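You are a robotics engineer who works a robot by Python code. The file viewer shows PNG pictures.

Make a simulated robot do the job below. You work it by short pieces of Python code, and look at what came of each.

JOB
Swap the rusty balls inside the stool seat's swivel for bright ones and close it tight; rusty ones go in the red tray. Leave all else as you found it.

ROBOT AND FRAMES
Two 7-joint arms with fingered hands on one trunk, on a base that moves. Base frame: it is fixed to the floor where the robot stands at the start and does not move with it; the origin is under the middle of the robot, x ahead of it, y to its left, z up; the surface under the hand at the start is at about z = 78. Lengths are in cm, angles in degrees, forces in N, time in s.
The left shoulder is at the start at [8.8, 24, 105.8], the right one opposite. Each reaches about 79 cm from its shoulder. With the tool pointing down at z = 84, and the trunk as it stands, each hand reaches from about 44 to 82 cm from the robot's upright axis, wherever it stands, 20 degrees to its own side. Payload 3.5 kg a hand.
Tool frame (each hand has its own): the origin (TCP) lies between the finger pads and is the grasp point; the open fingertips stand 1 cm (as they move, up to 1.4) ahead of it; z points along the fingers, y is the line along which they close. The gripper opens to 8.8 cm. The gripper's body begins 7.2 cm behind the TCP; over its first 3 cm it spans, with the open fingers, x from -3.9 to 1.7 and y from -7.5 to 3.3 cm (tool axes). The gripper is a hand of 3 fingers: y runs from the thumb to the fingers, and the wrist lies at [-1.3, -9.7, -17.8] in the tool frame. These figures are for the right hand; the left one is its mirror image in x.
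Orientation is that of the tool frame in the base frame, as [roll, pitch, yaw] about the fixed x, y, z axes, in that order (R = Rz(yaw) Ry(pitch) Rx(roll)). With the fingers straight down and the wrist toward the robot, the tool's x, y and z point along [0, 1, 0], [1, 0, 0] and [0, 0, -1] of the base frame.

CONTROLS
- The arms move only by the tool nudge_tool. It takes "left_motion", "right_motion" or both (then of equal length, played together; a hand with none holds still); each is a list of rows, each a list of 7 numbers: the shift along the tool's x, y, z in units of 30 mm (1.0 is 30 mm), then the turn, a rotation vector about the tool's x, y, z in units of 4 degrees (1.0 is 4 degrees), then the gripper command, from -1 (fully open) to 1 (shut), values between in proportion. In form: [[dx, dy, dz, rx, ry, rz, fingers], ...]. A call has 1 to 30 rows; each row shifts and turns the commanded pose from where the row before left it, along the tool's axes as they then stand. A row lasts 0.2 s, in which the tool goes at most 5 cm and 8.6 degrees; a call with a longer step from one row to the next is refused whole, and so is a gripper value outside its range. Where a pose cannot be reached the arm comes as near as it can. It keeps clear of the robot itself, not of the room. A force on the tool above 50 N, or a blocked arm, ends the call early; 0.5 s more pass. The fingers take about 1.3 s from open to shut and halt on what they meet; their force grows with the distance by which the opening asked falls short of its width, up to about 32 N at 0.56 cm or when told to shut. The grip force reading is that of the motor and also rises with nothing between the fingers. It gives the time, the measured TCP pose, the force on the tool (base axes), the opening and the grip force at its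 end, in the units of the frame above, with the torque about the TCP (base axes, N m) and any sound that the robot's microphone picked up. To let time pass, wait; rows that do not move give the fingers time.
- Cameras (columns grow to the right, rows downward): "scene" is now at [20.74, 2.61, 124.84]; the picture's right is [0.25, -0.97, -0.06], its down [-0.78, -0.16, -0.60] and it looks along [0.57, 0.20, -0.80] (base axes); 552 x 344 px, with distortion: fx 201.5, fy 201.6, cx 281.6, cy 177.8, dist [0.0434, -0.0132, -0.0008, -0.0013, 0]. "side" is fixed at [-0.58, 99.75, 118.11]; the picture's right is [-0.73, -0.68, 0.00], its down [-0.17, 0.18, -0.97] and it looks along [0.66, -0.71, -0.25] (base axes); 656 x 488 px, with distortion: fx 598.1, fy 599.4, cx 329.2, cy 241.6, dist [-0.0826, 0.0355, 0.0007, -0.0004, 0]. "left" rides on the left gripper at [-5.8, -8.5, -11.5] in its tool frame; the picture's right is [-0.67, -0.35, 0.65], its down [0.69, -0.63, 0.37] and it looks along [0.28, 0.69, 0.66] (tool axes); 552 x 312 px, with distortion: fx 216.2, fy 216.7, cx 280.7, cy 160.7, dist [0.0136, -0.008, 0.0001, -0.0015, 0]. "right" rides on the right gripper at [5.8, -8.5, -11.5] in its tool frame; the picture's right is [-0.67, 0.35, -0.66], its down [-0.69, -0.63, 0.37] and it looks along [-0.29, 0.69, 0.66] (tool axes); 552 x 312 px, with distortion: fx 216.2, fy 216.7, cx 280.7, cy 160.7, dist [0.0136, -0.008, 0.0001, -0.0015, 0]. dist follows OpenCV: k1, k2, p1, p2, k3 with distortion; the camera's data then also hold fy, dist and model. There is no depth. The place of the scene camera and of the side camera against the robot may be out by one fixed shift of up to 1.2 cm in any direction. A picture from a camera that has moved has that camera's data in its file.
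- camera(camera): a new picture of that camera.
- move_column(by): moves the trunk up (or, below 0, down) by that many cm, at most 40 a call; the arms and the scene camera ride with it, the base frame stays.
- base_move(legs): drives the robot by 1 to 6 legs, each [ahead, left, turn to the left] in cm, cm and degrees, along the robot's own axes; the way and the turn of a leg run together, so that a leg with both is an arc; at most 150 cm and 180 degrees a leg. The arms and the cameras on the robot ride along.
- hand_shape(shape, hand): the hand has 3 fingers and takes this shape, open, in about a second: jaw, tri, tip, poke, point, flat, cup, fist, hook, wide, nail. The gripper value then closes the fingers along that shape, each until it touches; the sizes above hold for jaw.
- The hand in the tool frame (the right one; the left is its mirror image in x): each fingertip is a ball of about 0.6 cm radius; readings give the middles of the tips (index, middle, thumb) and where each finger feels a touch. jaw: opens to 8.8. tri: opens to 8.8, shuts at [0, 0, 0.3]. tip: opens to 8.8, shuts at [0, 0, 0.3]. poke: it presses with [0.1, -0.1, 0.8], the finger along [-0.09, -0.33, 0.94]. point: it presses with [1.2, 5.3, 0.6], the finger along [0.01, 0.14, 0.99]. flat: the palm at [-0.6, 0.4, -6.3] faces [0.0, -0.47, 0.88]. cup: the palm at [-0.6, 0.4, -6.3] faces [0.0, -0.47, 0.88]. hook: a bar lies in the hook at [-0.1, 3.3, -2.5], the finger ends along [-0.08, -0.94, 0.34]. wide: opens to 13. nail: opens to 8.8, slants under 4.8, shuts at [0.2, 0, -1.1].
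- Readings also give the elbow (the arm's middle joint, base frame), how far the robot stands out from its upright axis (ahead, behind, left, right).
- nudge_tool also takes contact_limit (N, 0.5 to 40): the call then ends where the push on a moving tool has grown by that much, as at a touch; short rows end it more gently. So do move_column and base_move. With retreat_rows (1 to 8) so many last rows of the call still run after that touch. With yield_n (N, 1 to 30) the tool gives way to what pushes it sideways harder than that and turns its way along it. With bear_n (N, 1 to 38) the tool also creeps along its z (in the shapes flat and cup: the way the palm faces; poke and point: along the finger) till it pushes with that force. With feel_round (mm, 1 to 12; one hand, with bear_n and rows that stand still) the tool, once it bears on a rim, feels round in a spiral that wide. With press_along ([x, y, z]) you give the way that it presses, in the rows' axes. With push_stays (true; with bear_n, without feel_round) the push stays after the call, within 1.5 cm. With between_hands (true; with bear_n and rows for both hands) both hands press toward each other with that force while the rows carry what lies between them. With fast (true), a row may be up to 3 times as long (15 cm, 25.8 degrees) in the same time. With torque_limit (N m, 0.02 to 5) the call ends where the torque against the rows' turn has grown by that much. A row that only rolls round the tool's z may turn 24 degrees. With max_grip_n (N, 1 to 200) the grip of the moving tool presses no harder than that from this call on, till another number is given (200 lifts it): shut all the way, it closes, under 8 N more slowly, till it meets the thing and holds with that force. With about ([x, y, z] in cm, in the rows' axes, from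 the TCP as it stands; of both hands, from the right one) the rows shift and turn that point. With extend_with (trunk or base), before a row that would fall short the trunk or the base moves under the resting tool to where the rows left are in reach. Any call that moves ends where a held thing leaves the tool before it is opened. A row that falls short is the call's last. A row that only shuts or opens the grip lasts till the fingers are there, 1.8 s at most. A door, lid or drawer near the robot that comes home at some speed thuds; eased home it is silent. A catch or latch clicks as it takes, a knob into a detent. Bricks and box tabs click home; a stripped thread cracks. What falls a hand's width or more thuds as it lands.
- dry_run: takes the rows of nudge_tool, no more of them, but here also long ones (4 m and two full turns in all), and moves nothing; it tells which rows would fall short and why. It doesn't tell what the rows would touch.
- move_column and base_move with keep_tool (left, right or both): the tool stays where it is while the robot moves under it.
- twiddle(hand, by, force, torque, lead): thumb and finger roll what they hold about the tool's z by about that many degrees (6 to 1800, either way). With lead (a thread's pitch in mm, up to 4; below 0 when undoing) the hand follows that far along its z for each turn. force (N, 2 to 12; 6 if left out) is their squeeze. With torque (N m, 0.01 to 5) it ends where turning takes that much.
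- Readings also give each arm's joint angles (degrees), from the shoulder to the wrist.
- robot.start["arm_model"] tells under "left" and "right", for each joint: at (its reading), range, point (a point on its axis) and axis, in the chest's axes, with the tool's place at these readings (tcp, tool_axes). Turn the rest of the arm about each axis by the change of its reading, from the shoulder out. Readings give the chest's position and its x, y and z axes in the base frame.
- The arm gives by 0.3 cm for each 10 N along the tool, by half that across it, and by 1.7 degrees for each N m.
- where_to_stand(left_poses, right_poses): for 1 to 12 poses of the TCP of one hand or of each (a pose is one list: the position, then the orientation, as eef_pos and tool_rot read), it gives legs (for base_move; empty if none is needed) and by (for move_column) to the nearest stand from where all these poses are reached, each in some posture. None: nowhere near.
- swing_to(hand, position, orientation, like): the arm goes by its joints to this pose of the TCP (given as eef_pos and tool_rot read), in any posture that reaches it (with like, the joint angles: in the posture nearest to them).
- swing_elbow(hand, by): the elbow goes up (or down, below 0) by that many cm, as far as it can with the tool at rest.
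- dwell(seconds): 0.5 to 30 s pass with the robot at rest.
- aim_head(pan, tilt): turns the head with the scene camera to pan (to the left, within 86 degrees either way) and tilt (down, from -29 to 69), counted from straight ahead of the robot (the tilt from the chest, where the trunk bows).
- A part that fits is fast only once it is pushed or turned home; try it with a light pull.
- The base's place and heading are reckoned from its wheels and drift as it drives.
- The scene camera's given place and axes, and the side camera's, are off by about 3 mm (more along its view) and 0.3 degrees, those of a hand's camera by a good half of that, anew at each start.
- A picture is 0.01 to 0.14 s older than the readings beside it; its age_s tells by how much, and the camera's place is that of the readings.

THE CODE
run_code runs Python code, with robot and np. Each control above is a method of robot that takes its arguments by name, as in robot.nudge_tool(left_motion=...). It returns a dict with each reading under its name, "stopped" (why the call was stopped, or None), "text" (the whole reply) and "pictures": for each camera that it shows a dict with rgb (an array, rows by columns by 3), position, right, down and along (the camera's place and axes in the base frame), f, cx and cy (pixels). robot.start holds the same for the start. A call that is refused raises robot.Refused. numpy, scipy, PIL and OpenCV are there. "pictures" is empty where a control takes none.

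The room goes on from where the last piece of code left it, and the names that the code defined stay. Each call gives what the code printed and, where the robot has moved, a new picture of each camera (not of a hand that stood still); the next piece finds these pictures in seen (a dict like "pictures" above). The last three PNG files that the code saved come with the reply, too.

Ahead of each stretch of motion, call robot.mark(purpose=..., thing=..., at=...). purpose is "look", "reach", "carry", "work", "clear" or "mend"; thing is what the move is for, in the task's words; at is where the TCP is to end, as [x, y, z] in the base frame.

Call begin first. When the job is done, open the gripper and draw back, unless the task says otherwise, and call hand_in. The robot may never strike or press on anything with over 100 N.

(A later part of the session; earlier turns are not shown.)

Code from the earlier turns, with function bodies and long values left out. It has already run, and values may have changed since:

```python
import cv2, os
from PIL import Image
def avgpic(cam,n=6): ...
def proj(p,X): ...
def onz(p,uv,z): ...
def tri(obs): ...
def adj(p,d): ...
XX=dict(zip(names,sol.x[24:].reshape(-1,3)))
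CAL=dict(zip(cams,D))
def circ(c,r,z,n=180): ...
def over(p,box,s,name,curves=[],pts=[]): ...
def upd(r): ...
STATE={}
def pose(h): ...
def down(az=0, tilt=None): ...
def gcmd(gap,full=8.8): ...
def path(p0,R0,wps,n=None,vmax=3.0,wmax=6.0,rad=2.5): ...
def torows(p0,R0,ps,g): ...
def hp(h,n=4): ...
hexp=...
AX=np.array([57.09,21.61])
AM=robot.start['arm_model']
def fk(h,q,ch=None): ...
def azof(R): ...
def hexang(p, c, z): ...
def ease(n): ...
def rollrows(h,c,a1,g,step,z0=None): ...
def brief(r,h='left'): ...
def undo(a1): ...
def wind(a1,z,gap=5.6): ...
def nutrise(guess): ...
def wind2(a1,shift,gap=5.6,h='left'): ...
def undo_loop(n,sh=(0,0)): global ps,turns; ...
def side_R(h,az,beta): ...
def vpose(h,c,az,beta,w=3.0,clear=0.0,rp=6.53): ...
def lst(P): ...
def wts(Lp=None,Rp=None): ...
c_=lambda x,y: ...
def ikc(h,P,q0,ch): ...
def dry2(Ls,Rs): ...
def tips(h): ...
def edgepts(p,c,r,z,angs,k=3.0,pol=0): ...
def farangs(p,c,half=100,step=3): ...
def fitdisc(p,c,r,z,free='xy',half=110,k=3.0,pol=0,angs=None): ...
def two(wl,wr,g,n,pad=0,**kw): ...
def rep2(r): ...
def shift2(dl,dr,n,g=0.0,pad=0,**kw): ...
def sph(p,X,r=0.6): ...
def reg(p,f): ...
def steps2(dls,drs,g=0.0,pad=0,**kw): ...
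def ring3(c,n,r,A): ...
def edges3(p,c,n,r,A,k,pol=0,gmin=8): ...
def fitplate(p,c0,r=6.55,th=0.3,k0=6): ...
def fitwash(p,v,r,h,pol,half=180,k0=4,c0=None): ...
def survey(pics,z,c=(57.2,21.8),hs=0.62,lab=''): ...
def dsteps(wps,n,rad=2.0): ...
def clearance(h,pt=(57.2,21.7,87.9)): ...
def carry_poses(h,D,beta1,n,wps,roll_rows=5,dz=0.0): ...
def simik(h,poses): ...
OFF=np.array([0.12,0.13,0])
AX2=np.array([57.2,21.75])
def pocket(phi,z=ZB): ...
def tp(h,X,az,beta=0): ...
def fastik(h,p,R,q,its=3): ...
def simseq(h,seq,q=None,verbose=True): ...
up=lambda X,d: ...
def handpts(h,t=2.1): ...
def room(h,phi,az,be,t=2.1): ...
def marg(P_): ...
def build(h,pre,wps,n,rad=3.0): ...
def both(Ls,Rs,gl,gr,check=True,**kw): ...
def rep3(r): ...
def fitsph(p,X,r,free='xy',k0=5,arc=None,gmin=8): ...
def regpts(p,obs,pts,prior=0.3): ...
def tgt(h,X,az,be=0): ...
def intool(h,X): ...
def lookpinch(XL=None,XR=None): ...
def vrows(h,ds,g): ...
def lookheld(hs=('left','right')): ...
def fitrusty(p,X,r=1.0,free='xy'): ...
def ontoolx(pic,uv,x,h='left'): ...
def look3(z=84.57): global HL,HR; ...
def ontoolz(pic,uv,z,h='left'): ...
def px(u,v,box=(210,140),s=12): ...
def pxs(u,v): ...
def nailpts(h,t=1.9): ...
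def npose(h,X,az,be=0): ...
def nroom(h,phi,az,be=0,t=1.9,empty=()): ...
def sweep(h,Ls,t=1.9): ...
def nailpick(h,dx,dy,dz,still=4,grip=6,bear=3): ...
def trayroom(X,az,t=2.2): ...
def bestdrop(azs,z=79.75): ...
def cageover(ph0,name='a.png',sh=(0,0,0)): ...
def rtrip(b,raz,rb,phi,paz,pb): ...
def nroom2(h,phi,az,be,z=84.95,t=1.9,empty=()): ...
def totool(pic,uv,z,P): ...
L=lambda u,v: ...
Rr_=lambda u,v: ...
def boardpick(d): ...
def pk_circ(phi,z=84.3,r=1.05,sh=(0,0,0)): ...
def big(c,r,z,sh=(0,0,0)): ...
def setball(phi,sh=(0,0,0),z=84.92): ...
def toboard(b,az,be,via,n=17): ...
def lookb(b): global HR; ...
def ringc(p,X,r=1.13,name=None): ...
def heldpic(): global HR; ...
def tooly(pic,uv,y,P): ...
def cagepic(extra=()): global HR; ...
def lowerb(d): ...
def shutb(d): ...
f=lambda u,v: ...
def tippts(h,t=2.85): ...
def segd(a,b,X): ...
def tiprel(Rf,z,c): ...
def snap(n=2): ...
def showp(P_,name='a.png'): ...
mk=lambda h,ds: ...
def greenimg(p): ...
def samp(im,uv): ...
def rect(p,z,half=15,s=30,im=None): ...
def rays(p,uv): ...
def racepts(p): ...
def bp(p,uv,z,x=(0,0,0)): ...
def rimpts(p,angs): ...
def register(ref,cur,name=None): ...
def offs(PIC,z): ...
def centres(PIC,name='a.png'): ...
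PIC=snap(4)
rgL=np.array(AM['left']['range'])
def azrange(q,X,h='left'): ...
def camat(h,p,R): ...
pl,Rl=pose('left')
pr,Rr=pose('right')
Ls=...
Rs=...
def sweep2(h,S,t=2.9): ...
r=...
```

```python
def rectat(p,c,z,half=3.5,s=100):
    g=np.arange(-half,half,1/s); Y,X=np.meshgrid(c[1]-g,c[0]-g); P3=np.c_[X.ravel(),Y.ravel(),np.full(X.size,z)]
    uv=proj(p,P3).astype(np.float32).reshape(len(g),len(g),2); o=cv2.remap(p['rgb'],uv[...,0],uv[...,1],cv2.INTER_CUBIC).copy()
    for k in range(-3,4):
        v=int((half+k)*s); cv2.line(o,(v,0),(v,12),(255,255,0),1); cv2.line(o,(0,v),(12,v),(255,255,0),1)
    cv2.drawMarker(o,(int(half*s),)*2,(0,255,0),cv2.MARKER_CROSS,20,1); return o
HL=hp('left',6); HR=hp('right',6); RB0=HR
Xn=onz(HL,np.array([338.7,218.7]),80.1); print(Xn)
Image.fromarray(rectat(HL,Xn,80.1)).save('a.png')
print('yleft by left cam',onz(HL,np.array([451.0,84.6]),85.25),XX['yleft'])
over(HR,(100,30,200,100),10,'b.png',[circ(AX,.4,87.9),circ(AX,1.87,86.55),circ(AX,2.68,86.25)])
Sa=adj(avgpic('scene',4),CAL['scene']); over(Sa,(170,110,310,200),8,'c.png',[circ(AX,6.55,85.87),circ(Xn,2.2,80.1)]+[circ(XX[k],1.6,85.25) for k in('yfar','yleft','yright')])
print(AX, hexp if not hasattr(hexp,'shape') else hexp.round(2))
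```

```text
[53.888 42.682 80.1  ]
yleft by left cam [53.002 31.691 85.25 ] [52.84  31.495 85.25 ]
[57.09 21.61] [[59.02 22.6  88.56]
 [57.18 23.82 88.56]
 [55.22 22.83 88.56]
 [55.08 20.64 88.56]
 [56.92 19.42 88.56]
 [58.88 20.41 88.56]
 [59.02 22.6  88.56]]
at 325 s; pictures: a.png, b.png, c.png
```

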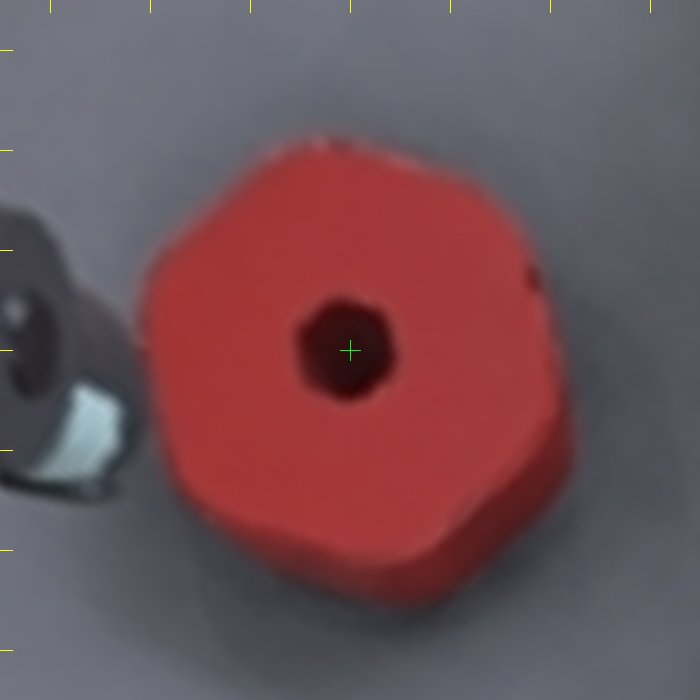

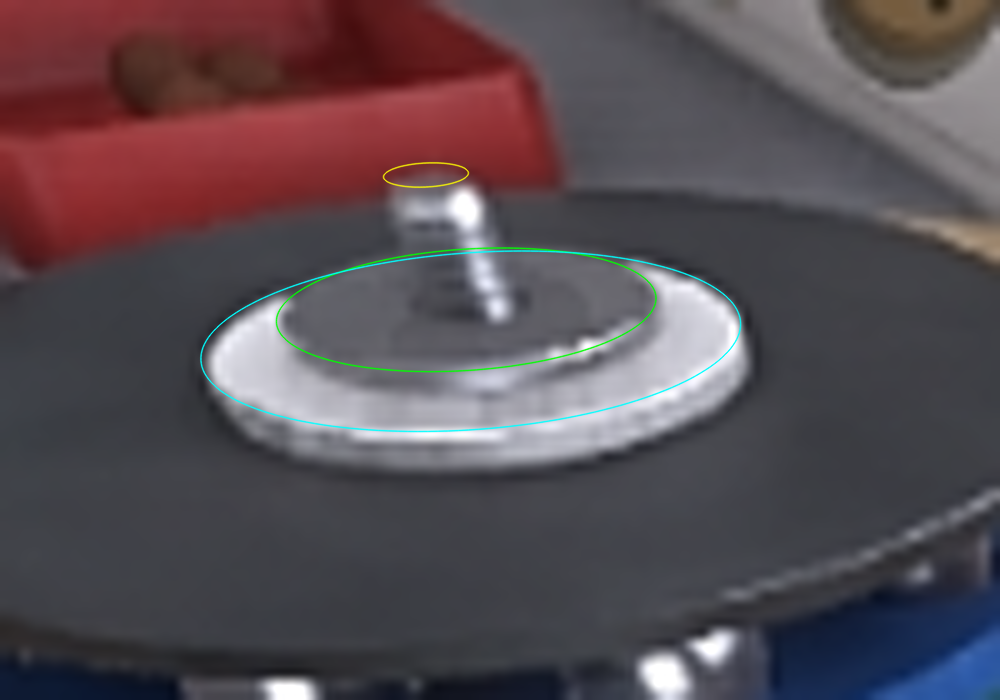

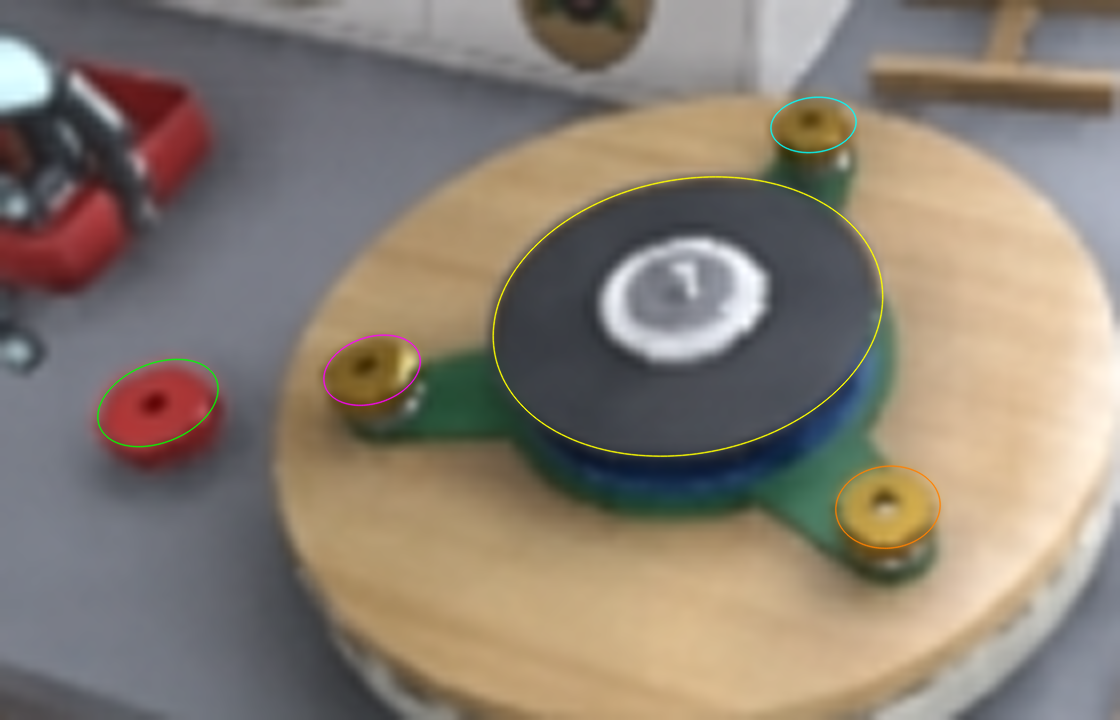

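```python
XN=np.array([53.89,42.73,79.42]); pn,Rn=tgt('left',XN,-16.5); print(pn)
pl,Rl=pose('left')
Ls=path(pl,Rl,[(up(pn,2.8),Rn),(pn,Rn)],n=8,rad=1.5)
r=both(Ls,[],gcmd(5.6),None)
HL=hp('left',4); T=tips('left'); p,R=pose('left')
def hexa(c,z,az,af=4.0):
    a=np.radians(az+30+60*np.arange(7)); return np.c_[c[0]+af/2/np.cos(np.pi/6)*np.cos(a),c[1]+af/2/np.cos(np.pi/6)*np.sin(a),np.full(7,z)]
mid=p+R.apply([-0.1,0,0.3])
over(HL,(220,140,350,270),8,'a.png',[hexa(mid,80.1,azof(R)),circ(mid,.52,80.1),sph(HL,T[0],.55),sph(HL,T[2],.55)])
```

```text
[53.918 42.826 79.72 ]
t 326.4 None
  left [53.7, 42.83, 79.65] az -16 F [0.4, 0.0, 1.0] gap 5.27 grip 0.1 tips [[0.06, 3.39, 0.36], [0.02, -3.46, 0.23]] touch None
  right [54.11, 0.08, 83.79] az 20 F [0.0, 0.5, 0.3] gap 4.4 grip 0.0 tips [[-0.04, 2.78, 0.36], [0.1, -3.0, 0.28]] touch None
at 326 s; pictures: scene, left, side, a.png
```

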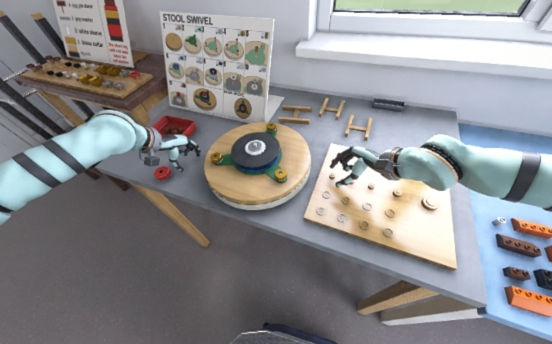

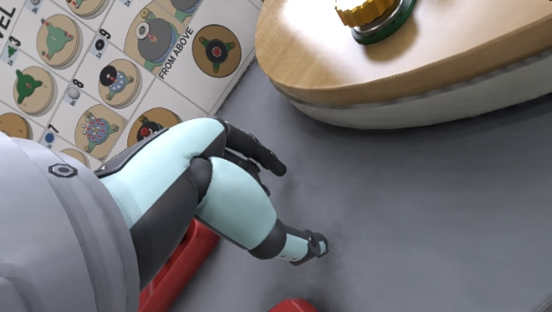

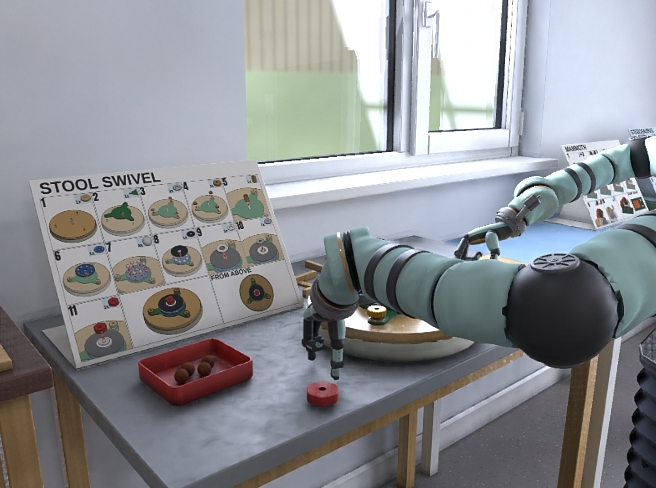

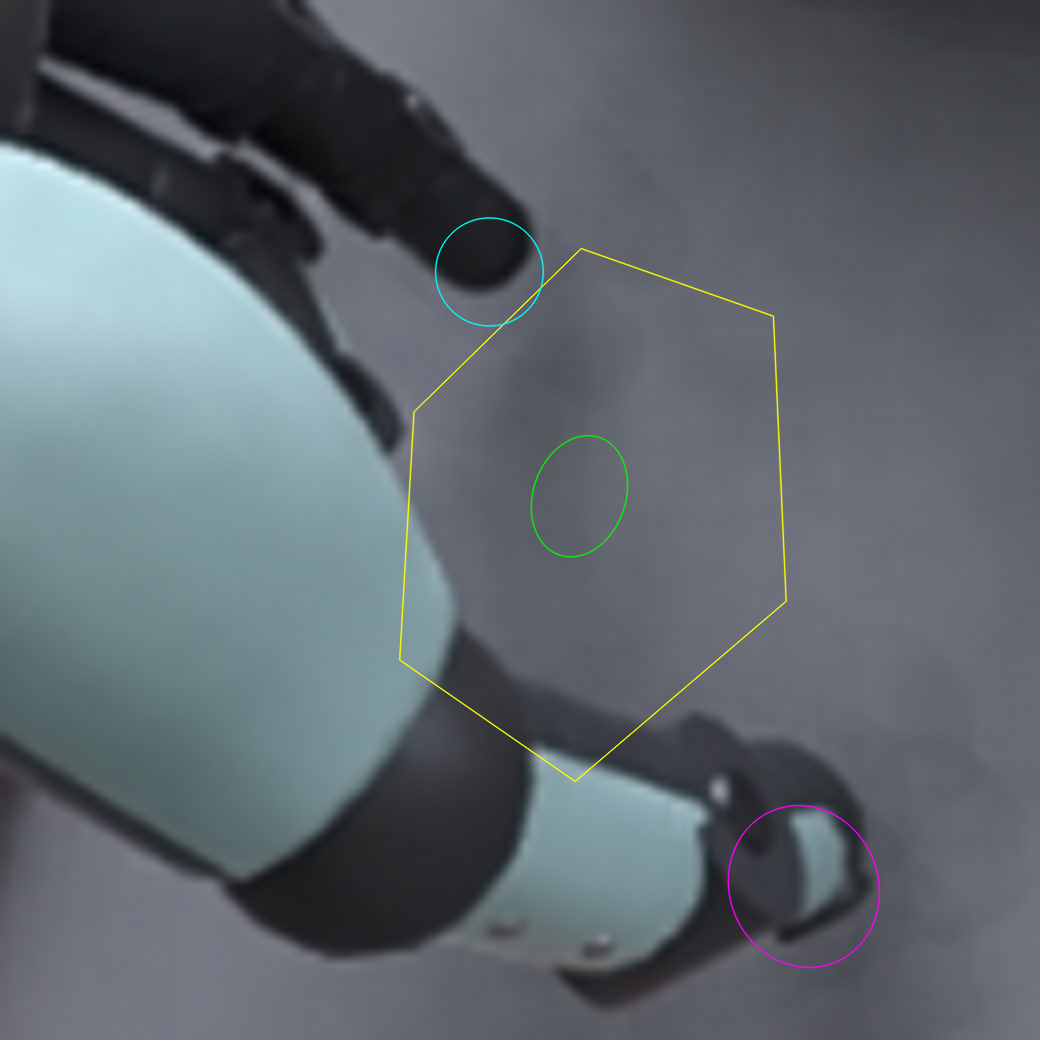

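```python
print(r['text'])
for p_,R_ in Ls: print(p_.round(2),round(azof(R_),1))
print(np.array(torows(pl,Rl,Ls,0)).round(2))
Sd=adj(avgpic('side',6),CAL['side']); Sa=adj(avgpic('scene',6),CAL['scene'])
over(Sd,(285,335,365,415),10,'a.png',[circ(Xn,2.2,80.1)]); over(Sa,(130,130,220,200),10,'b.png',[circ(Xn,2.2,80.1)])
```

```text
time: 326.4
left_eef_pos: [53.7, 42.83, 79.65]
left_tool_rot: [-179.9, 0.4, 73.7]
left_wrist_force: [0.4, 0.0, 1.0]
left_ft_torque: [0.0, 0.02, -0.01]
left_finger_gap: 5.27
left_grasp_force: 0.1
left_shape: tip
left_fingertips: [[0.06, 3.39, 0.36], [0.71, -0.25, -3.97], [0.02, -3.46, 0.23]]
left_joint angles: [25.0, 80.1, -15.4, 98.1, 93.3, -57.4, 17.6]
left_elbow: [16.62, 52.65, 100.34]
right_eef_pos: [54.11, 0.08, 83.79]
right_tool_rot: [179.8, -40.0, 110.2]
right_wrist_force: [0.0, 0.5, 0.3]
right_ft_torque: [0.04, 0.05, 0.02]
right_finger_gap: 4.4
right_grasp_force: 0.0
right_shape: tip
right_fingertips: [[-0.04, 2.78, 0.36], [-0.66, -0.27, -4.0], [0.1, -3.0, 0.28]]
right_joint angles: [86.5, 55.8, -82.1, 104.7, -120.3, 27.3, -113.1]
right_elbow: [36.18, -39.55, 104.58]
left joints allow a turn about the tool's z of: [120.0, -100.0]
trunk travel left (down, up): [-14.9, 30.5]
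robot x, y, heading: [-0.12, 0.16, -0.4]
stands out: [59.5, 23.4, 59.3, 46.3]
chest position: [4.79, 0.17, 106.69]
chest axes: [[0.9692, 0.0001, -0.2465], [-0.0004, 1.0, -0.0011], [0.2465, 0.0011, 0.9692]]
head pan, tilt: [15.0, 39.1]
[54.34 43.12 85.75] -3.2
[54.27 43.06 85.17] -5.6
[54.16 42.99 84.38] -8.9
[54.06 42.92 83.59] -12.1
[53.96 42.86 82.75] -15.3
[53.92 42.83 81.48] -16.5
[53.92 42.83 80.28] -16.5
[53.92 42.83 79.72] -16.5
[[-0.01 -0.01  0.09 -0.    0.    0.28  0.  ]
 [-0.02 -0.02  0.2  -0.    0.01  0.6   0.  ]
 [-0.03 -0.03  0.26 -0.    0.01  0.81  0.  ]
 [-0.03 -0.03  0.26 -0.    0.01  0.81  0.  ]
 [-0.03 -0.03  0.28 -0.    0.01  0.81  0.  ]
 [-0.01 -0.01  0.42 -0.    0.    0.29  0.  ]
 [-0.   -0.    0.4   0.    0.    0.    0.  ]
 [ 0.   -0.    0.19  0.    0.    0.    0.  ]]
at 326 s; pictures: a.png, b.png
```

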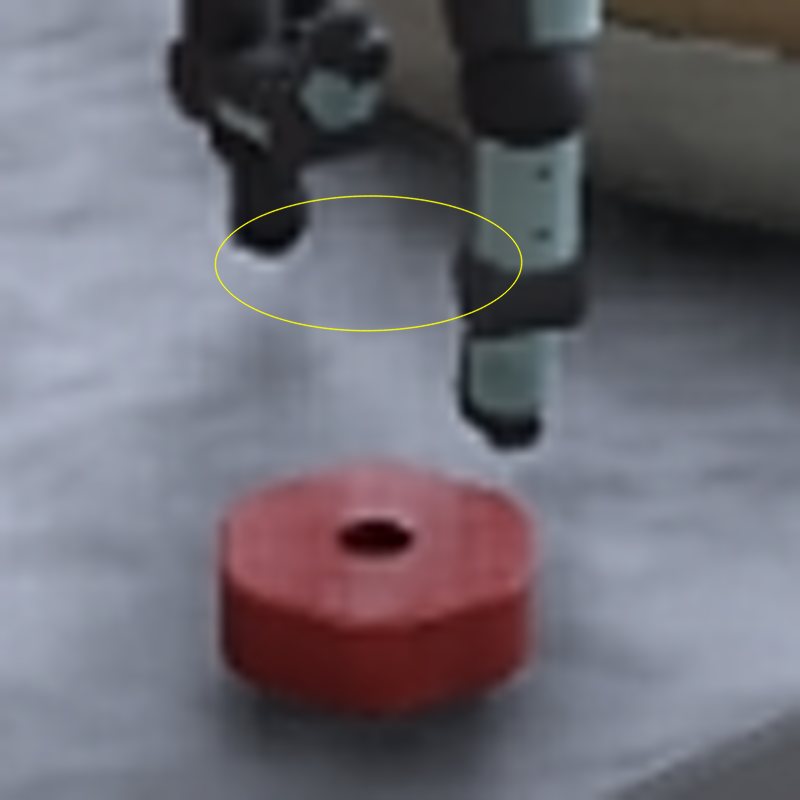

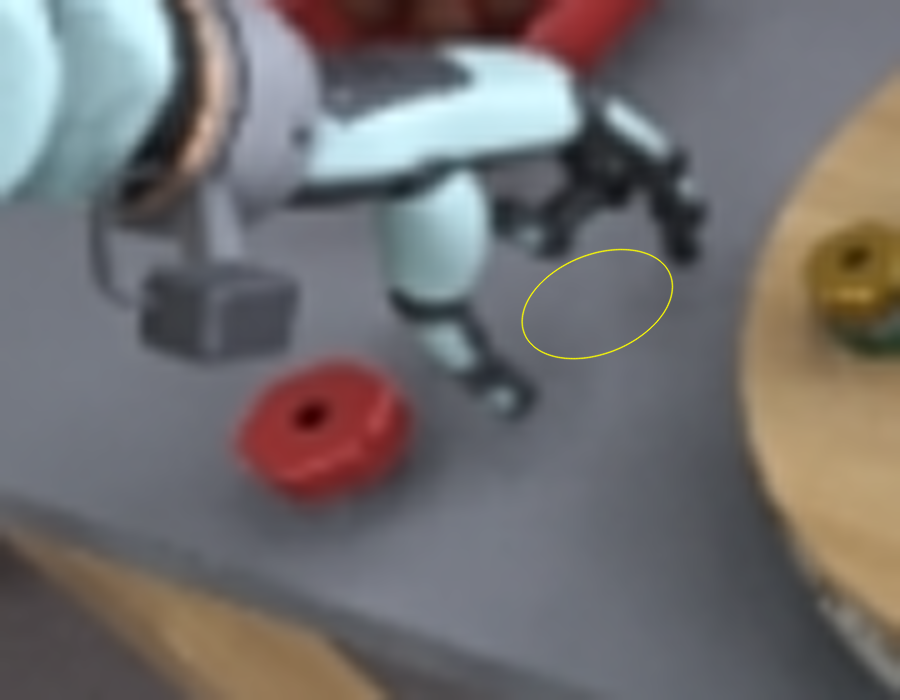

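```python
us=np.array([285+(376+.5)/10-.5,335+(537+.5)/10-.5]); uc=np.array([130+(310+.5)/10-.5,130+(416+.5)/10-.5])
print('side',onz(Sd,us,80.1),'scene',onz(Sa,uc,80.1),'tri',tri([(Sd,us),(Sa,uc)]))
XN2=(onz(Sd,us,80.1)+onz(Sa,uc,80.1))/2
Image.fromarray(np.hstack([rectat(Sd,onz(Sd,us,80.1),80.1,s=80),rectat(Sa,onz(Sa,uc,80.1),80.1,s=80)])).save('a.png')
d=np.abs(Sd['rgb'].astype(int)-seen['side']['rgb'].astype(int)).max(2)
A=cv2.resize(Sd['rgb'][230:440,100:580],None,fx=2.4,fy=2.4,interpolation=cv2.INTER_CUBIC); B=cv2.resize(robot.start['pictures']['side']['rgb'][230:440,100:580],None,fx=2.4,fy=2.4,interpolation=cv2.INTER_CUBIC)
Image.fromarray(np.vstack([A,B])).save('b.png')
for uv in((130,180),(160,193),(190,207)): print('edge',onz(Sa,np.array(uv),78.0))
```

```text
side [48.171 48.56  80.1  ] scene [48.193 48.724 80.1  ] tri [48.125 48.632 80.166]
edge [44.634 57.954 78.   ]
edge [42.43 46.26 78.  ]
edge [40.189 35.575 78.   ]
at 326 s; pictures: a.png, b.png
```

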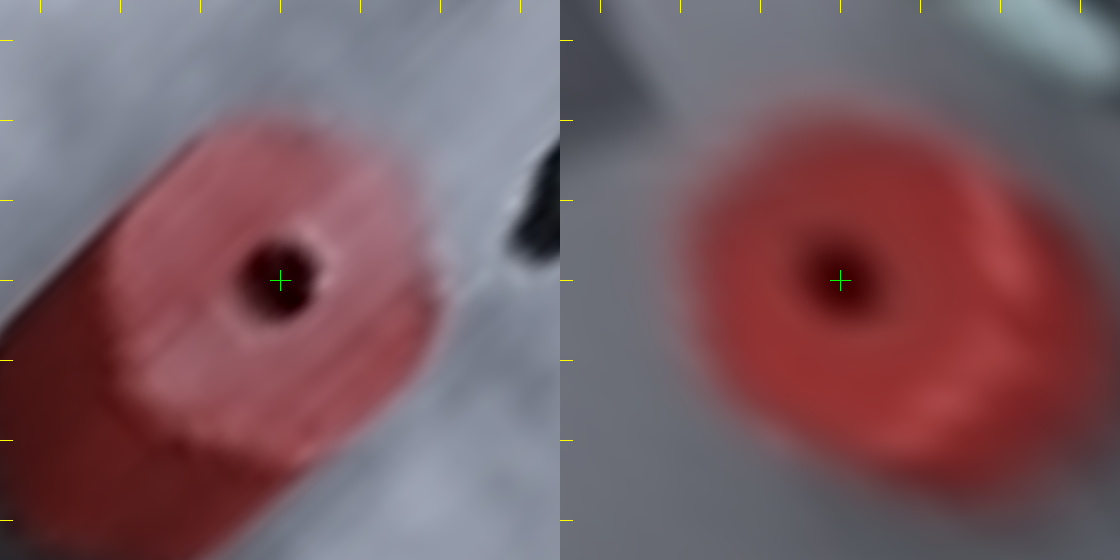

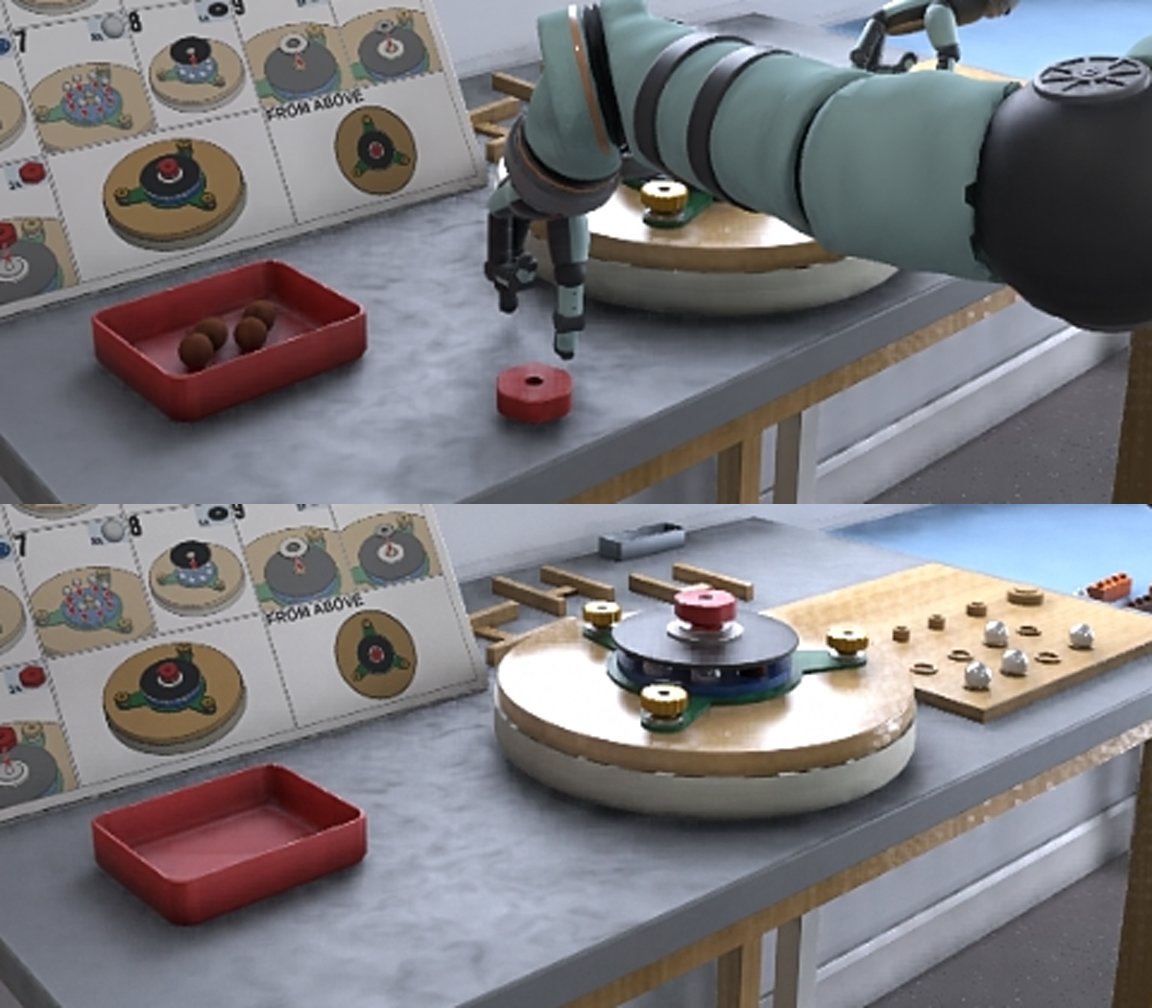

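```python
XN=np.array([48.16,48.62,79.42]); pn,Rn=tgt('left',XN,-16.5)
pl,Rl=pose('left'); AX3=np.array([57.15,21.7])
w,q=simseq('left',[('nut',[(up(pl,2.8),Rl),(up(pn,2.8),Rn),(pn,Rn)])])
for via,az1 in(([(up(pn,3),Rn),(np.array([54,39,88.]),down(-10))],20),([(up(pn,3),Rn),(np.array([54,39,88.]),down(-16))],-16.5),([(up(pn,3),Rn),(np.array([55,39,88.]),down(5))],50)):
    w,q2=simseq('left',[('via',via),('stud',[(np.r_[AX3,90.6],down(az1))])],q=q)
    print('   ',azrange(q2,np.r_[AX3,88.6]))
```

```text
nut      [  2.  87.  -0.  98. 105. -49.   1.] margin 45 (j4) elbow [ 11.  54. 104.] low 101
  via      [ 36.  88. -19. 107.  94. -66.  40.] margin 37 (j4) elbow [ 18.  53. 105.] low 104
  stud     [  74.   61.  -47.  113.   89. -119.  118.] margin 29 (j4) elbow [ 33.  44. 103.] low 102
    [(52, array([  86.,   56.,  -64.,  105.,  107., -139.,  165.])), (-128, array([  80.,   47.,  -41.,   60.,  159., -139.,  -42.]))]
  via      [ 35.  87. -18. 105.  99. -65.  30.] margin 39 (j4) elbow [ 18.  53. 105.] low 104
  stud     [ 65.  66. -36. 111.  88. -90.  64.] margin 32 (j4) elbow [ 30.  46. 101.] low 101
    [(52, array([  86.,   56.,  -64.,  105.,  106., -138.,  165.])), (-128, array([  80.,   47.,  -42.,   60.,  160., -139.,  -42.]))]
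  via      [ 41.  85. -23. 109.  85. -76.  64.] margin 35 (j4) elbow [ 20.  52. 104.] low 104
  stud     [  86.   57.  -61.  105.  109. -142.  164.] margin 8 (j7) elbow [ 36.  40. 106.] low 103
    [(54, array([  86.,   55.,  -63.,  104.,  109., -142.,  169.])), (-130, array([  79.,   46.,  -39.,   59.,  161., -143.,  -40.]))]
at 326 s; pictures: none, as the robot has not moved
```

```python
pl,Rl=pose('left')
robot.mark(purpose='mend',thing='red nut of the swivel',at=[float(x) for x in pn])
Ls=path(pl,Rl,[(up(pl,3.0),Rl),(up(pn,3.0),Rn),(up(pn,2.3),Rn)],n=8,rad=1.3)
r=both(Ls,[],gcmd(5.6),None)
HL=hp('left',4); T=tips('left'); p,R=pose('left'); mid=p+R.apply([-0.1,0,0.3])
over(HL,(240,150,370,280),8,'a.png',[hexa(mid,80.1,azof(R)),circ(mid,.52,80.1)])
Image.fromarray(rectat(HL,mid,80.1)).save('b.png')
```

```text
t 328.6 None
  left [48.45, 48.57, 82.12] az -17 F [0.6, -0.9, -0.2] gap 5.27 grip 0.1 tips [[0.06, 3.39, 0.36], [0.02, -3.46, 0.23]] touch None
  right [54.11, 0.08, 83.79] az 20 F [-0.2, -0.2, 0.1] gap 4.4 grip 0.1 tips [[-0.04, 2.78, 0.36], [0.1, -3.0, 0.28]] touch None
at 329 s; pictures: scene, left, side, a.png, b.png
```

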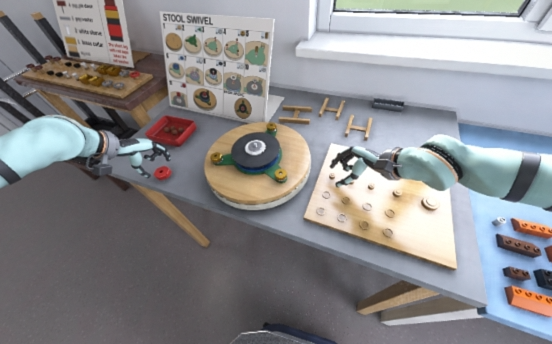

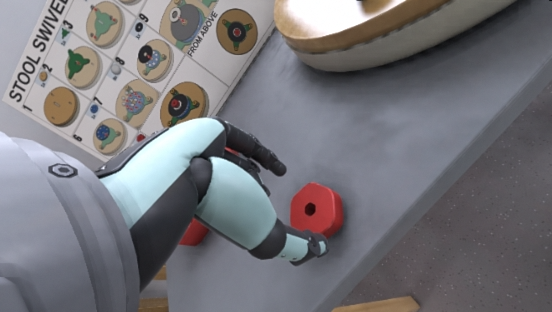

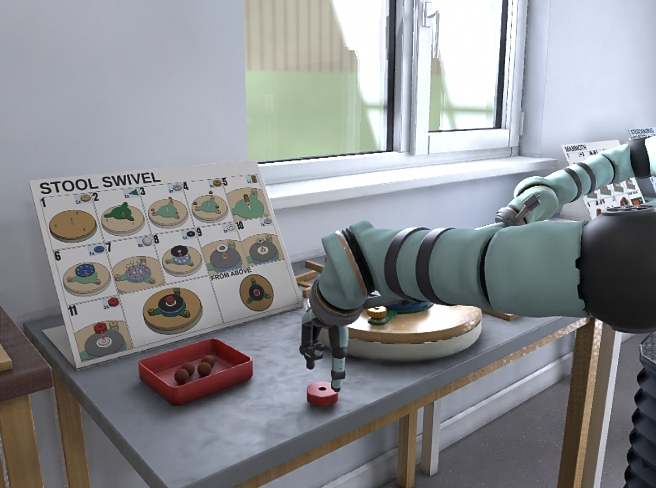

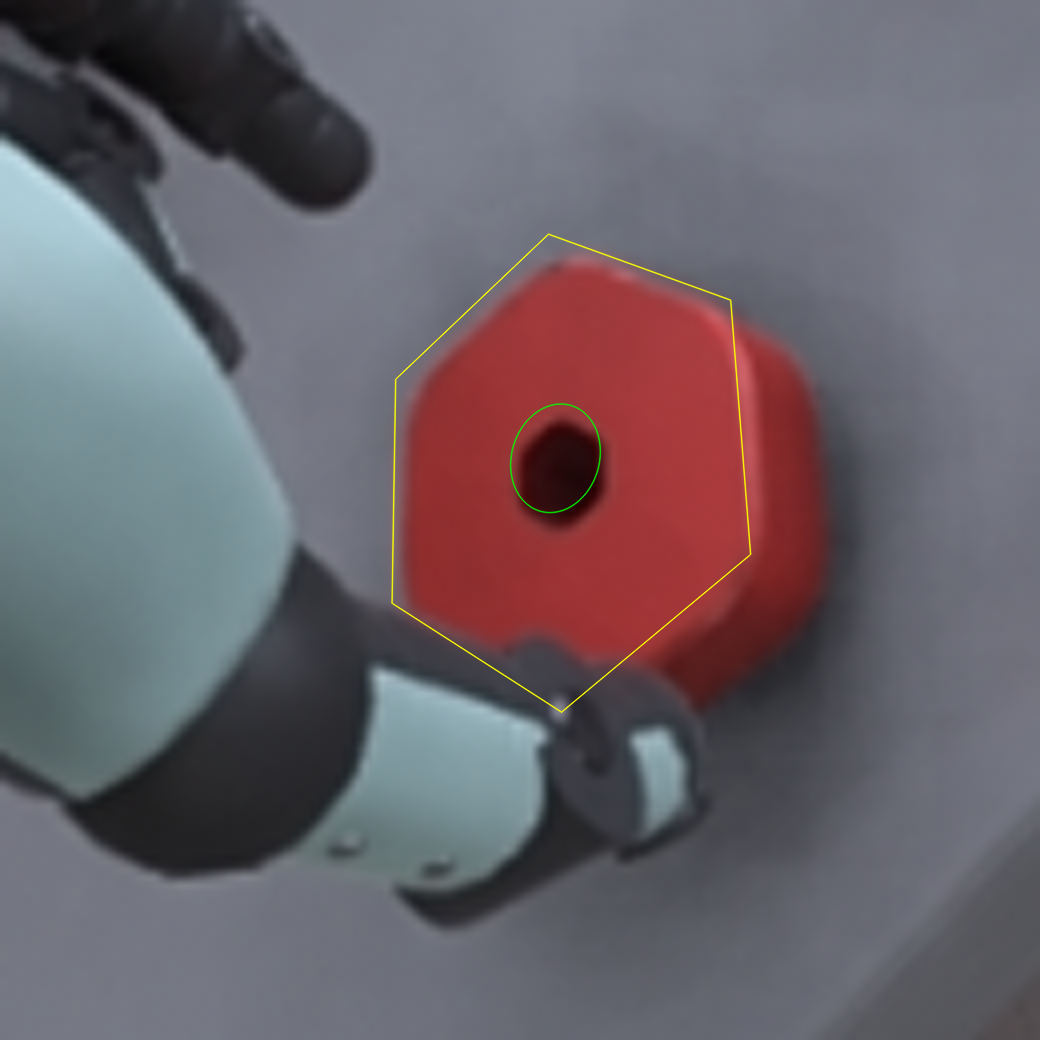

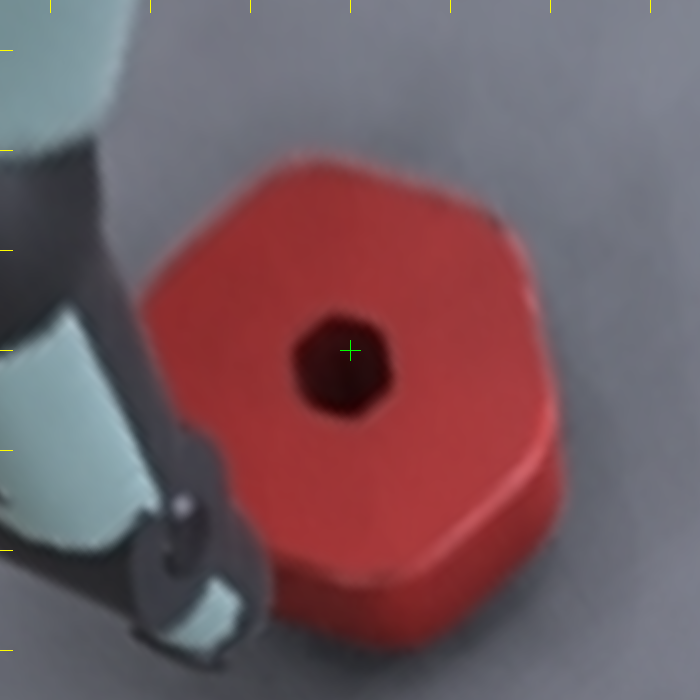

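```python
p,R=pose('left'); G56=gcmd(5.6)
ds=[np.array(v) for v in([-.09,.04,-.5],[-.06,.03,-.9],[0,0,-.7],[0,0,-.28])]
rows=[[float(x) for x in np.r_[R.inv().apply(d)/3,0,0,0,G56]] for d in ds]+[[0,0,0,0,0,0,G56],[0,0,0,0,0,0,1],[0,0,0,0,0,0,1]]
robot.mark(purpose='reach',thing='red nut of the swivel',at=[48.3,48.64,79.73])
r=upd(robot.nudge_tool(left_motion=rows,max_grip_n=12)); rep3(r)
HL=hp('left',4); NG0=HL; PG0=pose('left'); T=tips('left'); p,R=pose('left'); mid=p+R.apply([-0.1,0,0.3])
over(HL,(230,140,360,270),8,'a.png',[hexa(mid,80.1,azof(R)),circ(mid,.52,80.1)])
```

```text
t 330.9 None
  left [48.17, 48.61, 79.74] az -17 F [0.14, -0.06, 0.07] gap 3.77 grip 11.7 tips [[-0.18, 2.39, 0.34], [0.01, -2.64, 0.19]] touch [[0.07, 2.09, 0.36], None, [0.16, -2.17, 0.16]]
  right [54.1, 0.08, 83.79] az 20 F [0.27, -0.12, -0.1] gap 4.4 grip 0.0 tips [[-0.04, 2.78, 0.36], [0.1, -3.0, 0.28]] touch None
at 331 s; pictures: scene, left, side, a.png
```

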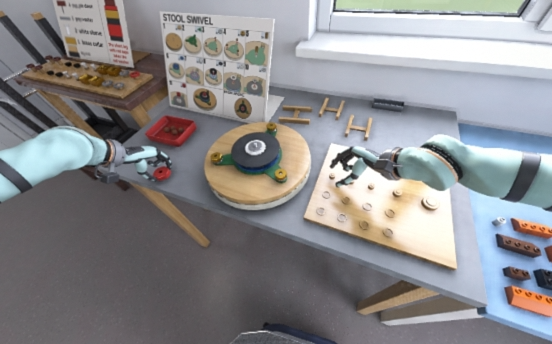

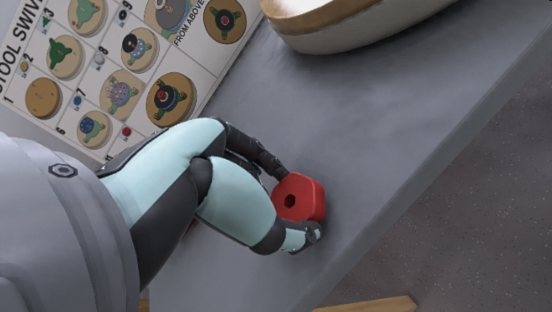

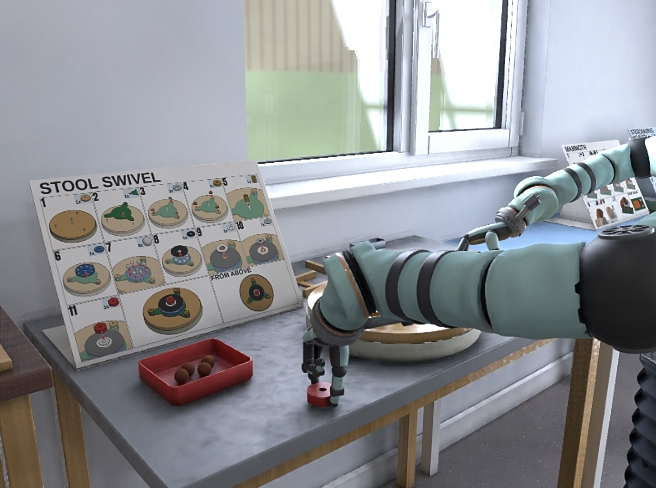

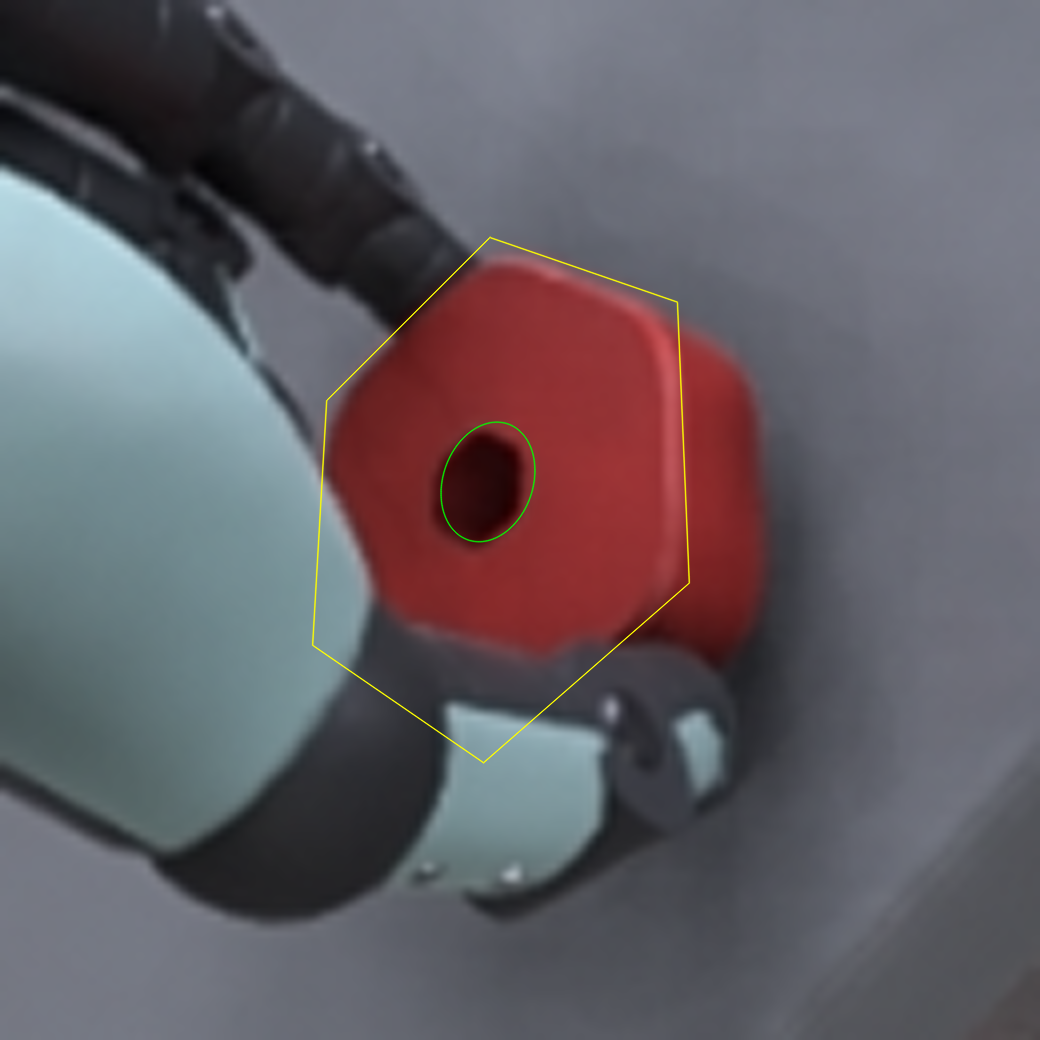

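```python
p,R=pose('left'); Xh=onz(HL,np.array([289.4,200.5]),80.1); NT=R.inv().apply(Xh-p); print(NT)
AZ0=50; Rt=down(AZ0); pt=np.r_[AX3,87.9+0.65+2.1]-Rt.apply(NT); print(pt)
wps=[(p+[0.5,-0.3,4.5],R),(np.array([54.5,38,89.3]),down(3)),(pt+[-0.1,2.5,1.1],down(AZ0-5)),(pt,Rt)]
w,q=simseq('left',[('c',wps)])
Ls=build('left',[[0,0,.6]],wps,19,rad=3)
robot.mark(purpose='carry',thing='red nut of the swivel',at=[float(x) for x in pt])
r=both(Ls,[],1,None)
if r:
    print(STATE['left_joint angles'])
    HL=hp('left',4); HR=hp('right',4); p,R=pose('left'); top=p+R.apply(NT)
    over(HL,(230,140,380,290),7,'a.png',[hexa(top,top[2],azof(R)),circ(top,.52,top[2]),circ(AX3,2.68,86.25),circ(AX3,1.87,86.55),circ(AX3,6.55,85.87)])
    over(HR,(100,10,200,90),10,'b.png')
```

```text
[ 0.002  0.005 -0.36 ]
[57.148 21.695 90.29 ]
  c        [  87.   57.  -62.  105.  108. -140.  163.] margin 9 (j7) elbow [ 36.  40. 106.] low 103
t 335.5 None
  left [57.2, 21.72, 90.16] az 50 F [-0.1, 0.1, 0.3] gap 3.6 grip 12.4 tips [[-0.05, 2.26, 0.35], [-0.02, -2.52, 0.19]] touch [[0.02, 2.04, 0.31], None, [0.04, -2.18, 0.22]]
  right [54.13, -0.05, 83.67] az 20 F [0.6, 0.0, 0.3] gap 4.4 grip 0.0 tips [[-0.04, 2.78, 0.36], [0.1, -3.0, 0.28]] touch None
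[89.0, 58.0, -65.3, 106.4, 108.3, -138.1, 163.9]
at 336 s; pictures: scene, left, side, a.png, b.png
```

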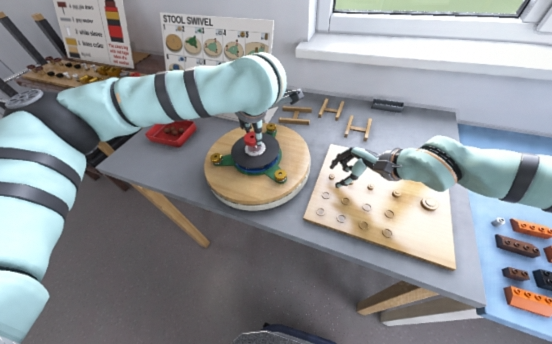

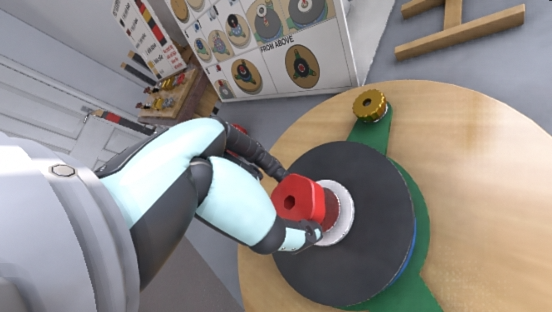

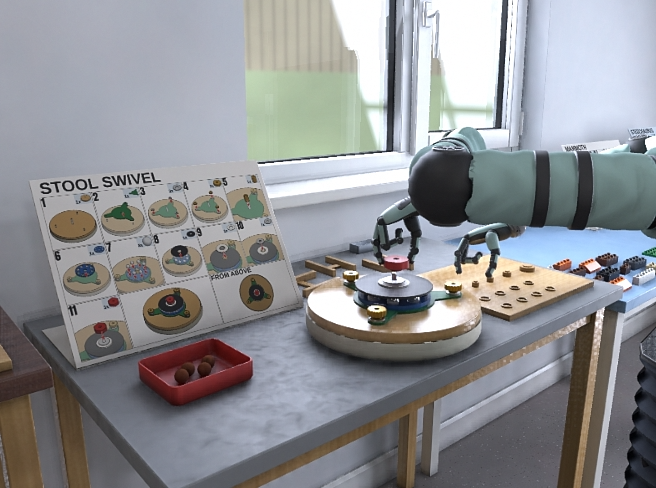

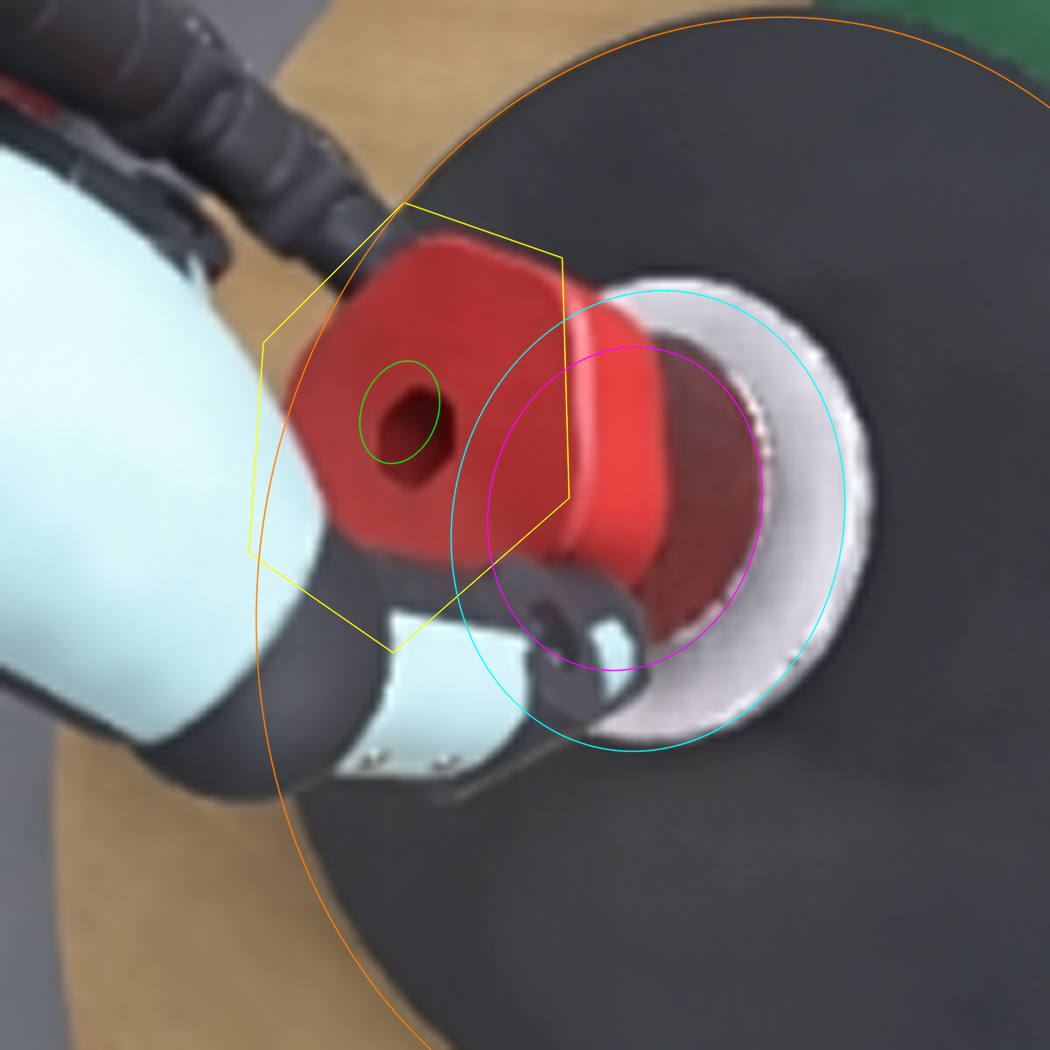

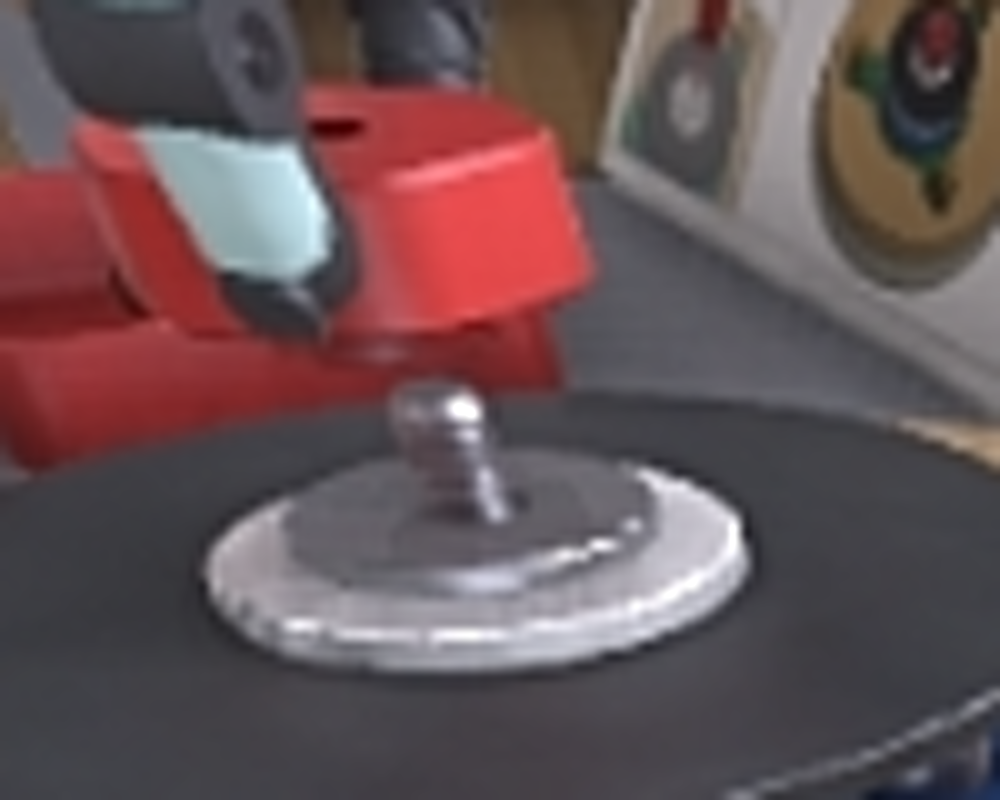

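```python
Sd=adj(avgpic('side',8),CAL['side']); HR=hp('right',8); HL=hp('left',6)
v,m=fitplate(HL,np.r_[AX3,85.87]); print('plate in left cam',v,m)
wv=fitwash(HL,np.r_[v[:3],0,0],2.68,0.36,-1,half=70); print(wv)
AS=onz(Sd,np.array([394.0,273.4]),87.9)
c1=over(Sd,(372,248,422,293),14,None)
c2=over(HR,(100,10,170,73),10,None)
Image.fromarray(np.hstack([c1,c2])).save('a.png')
Image.fromarray(np.hstack([over(NG0,(262,165,337,240),9,None),over(HL,(262,165,337,240),9,None)])).save('b.png')
```

```text
plate in left cam [57.299 21.598 85.856  0.003  0.002] 0.12331151837008238
(array([-0.094,  0.371,  2.683]), array([57.205, 21.969, 86.216]))
at 336 s; pictures: a.png, b.png
```

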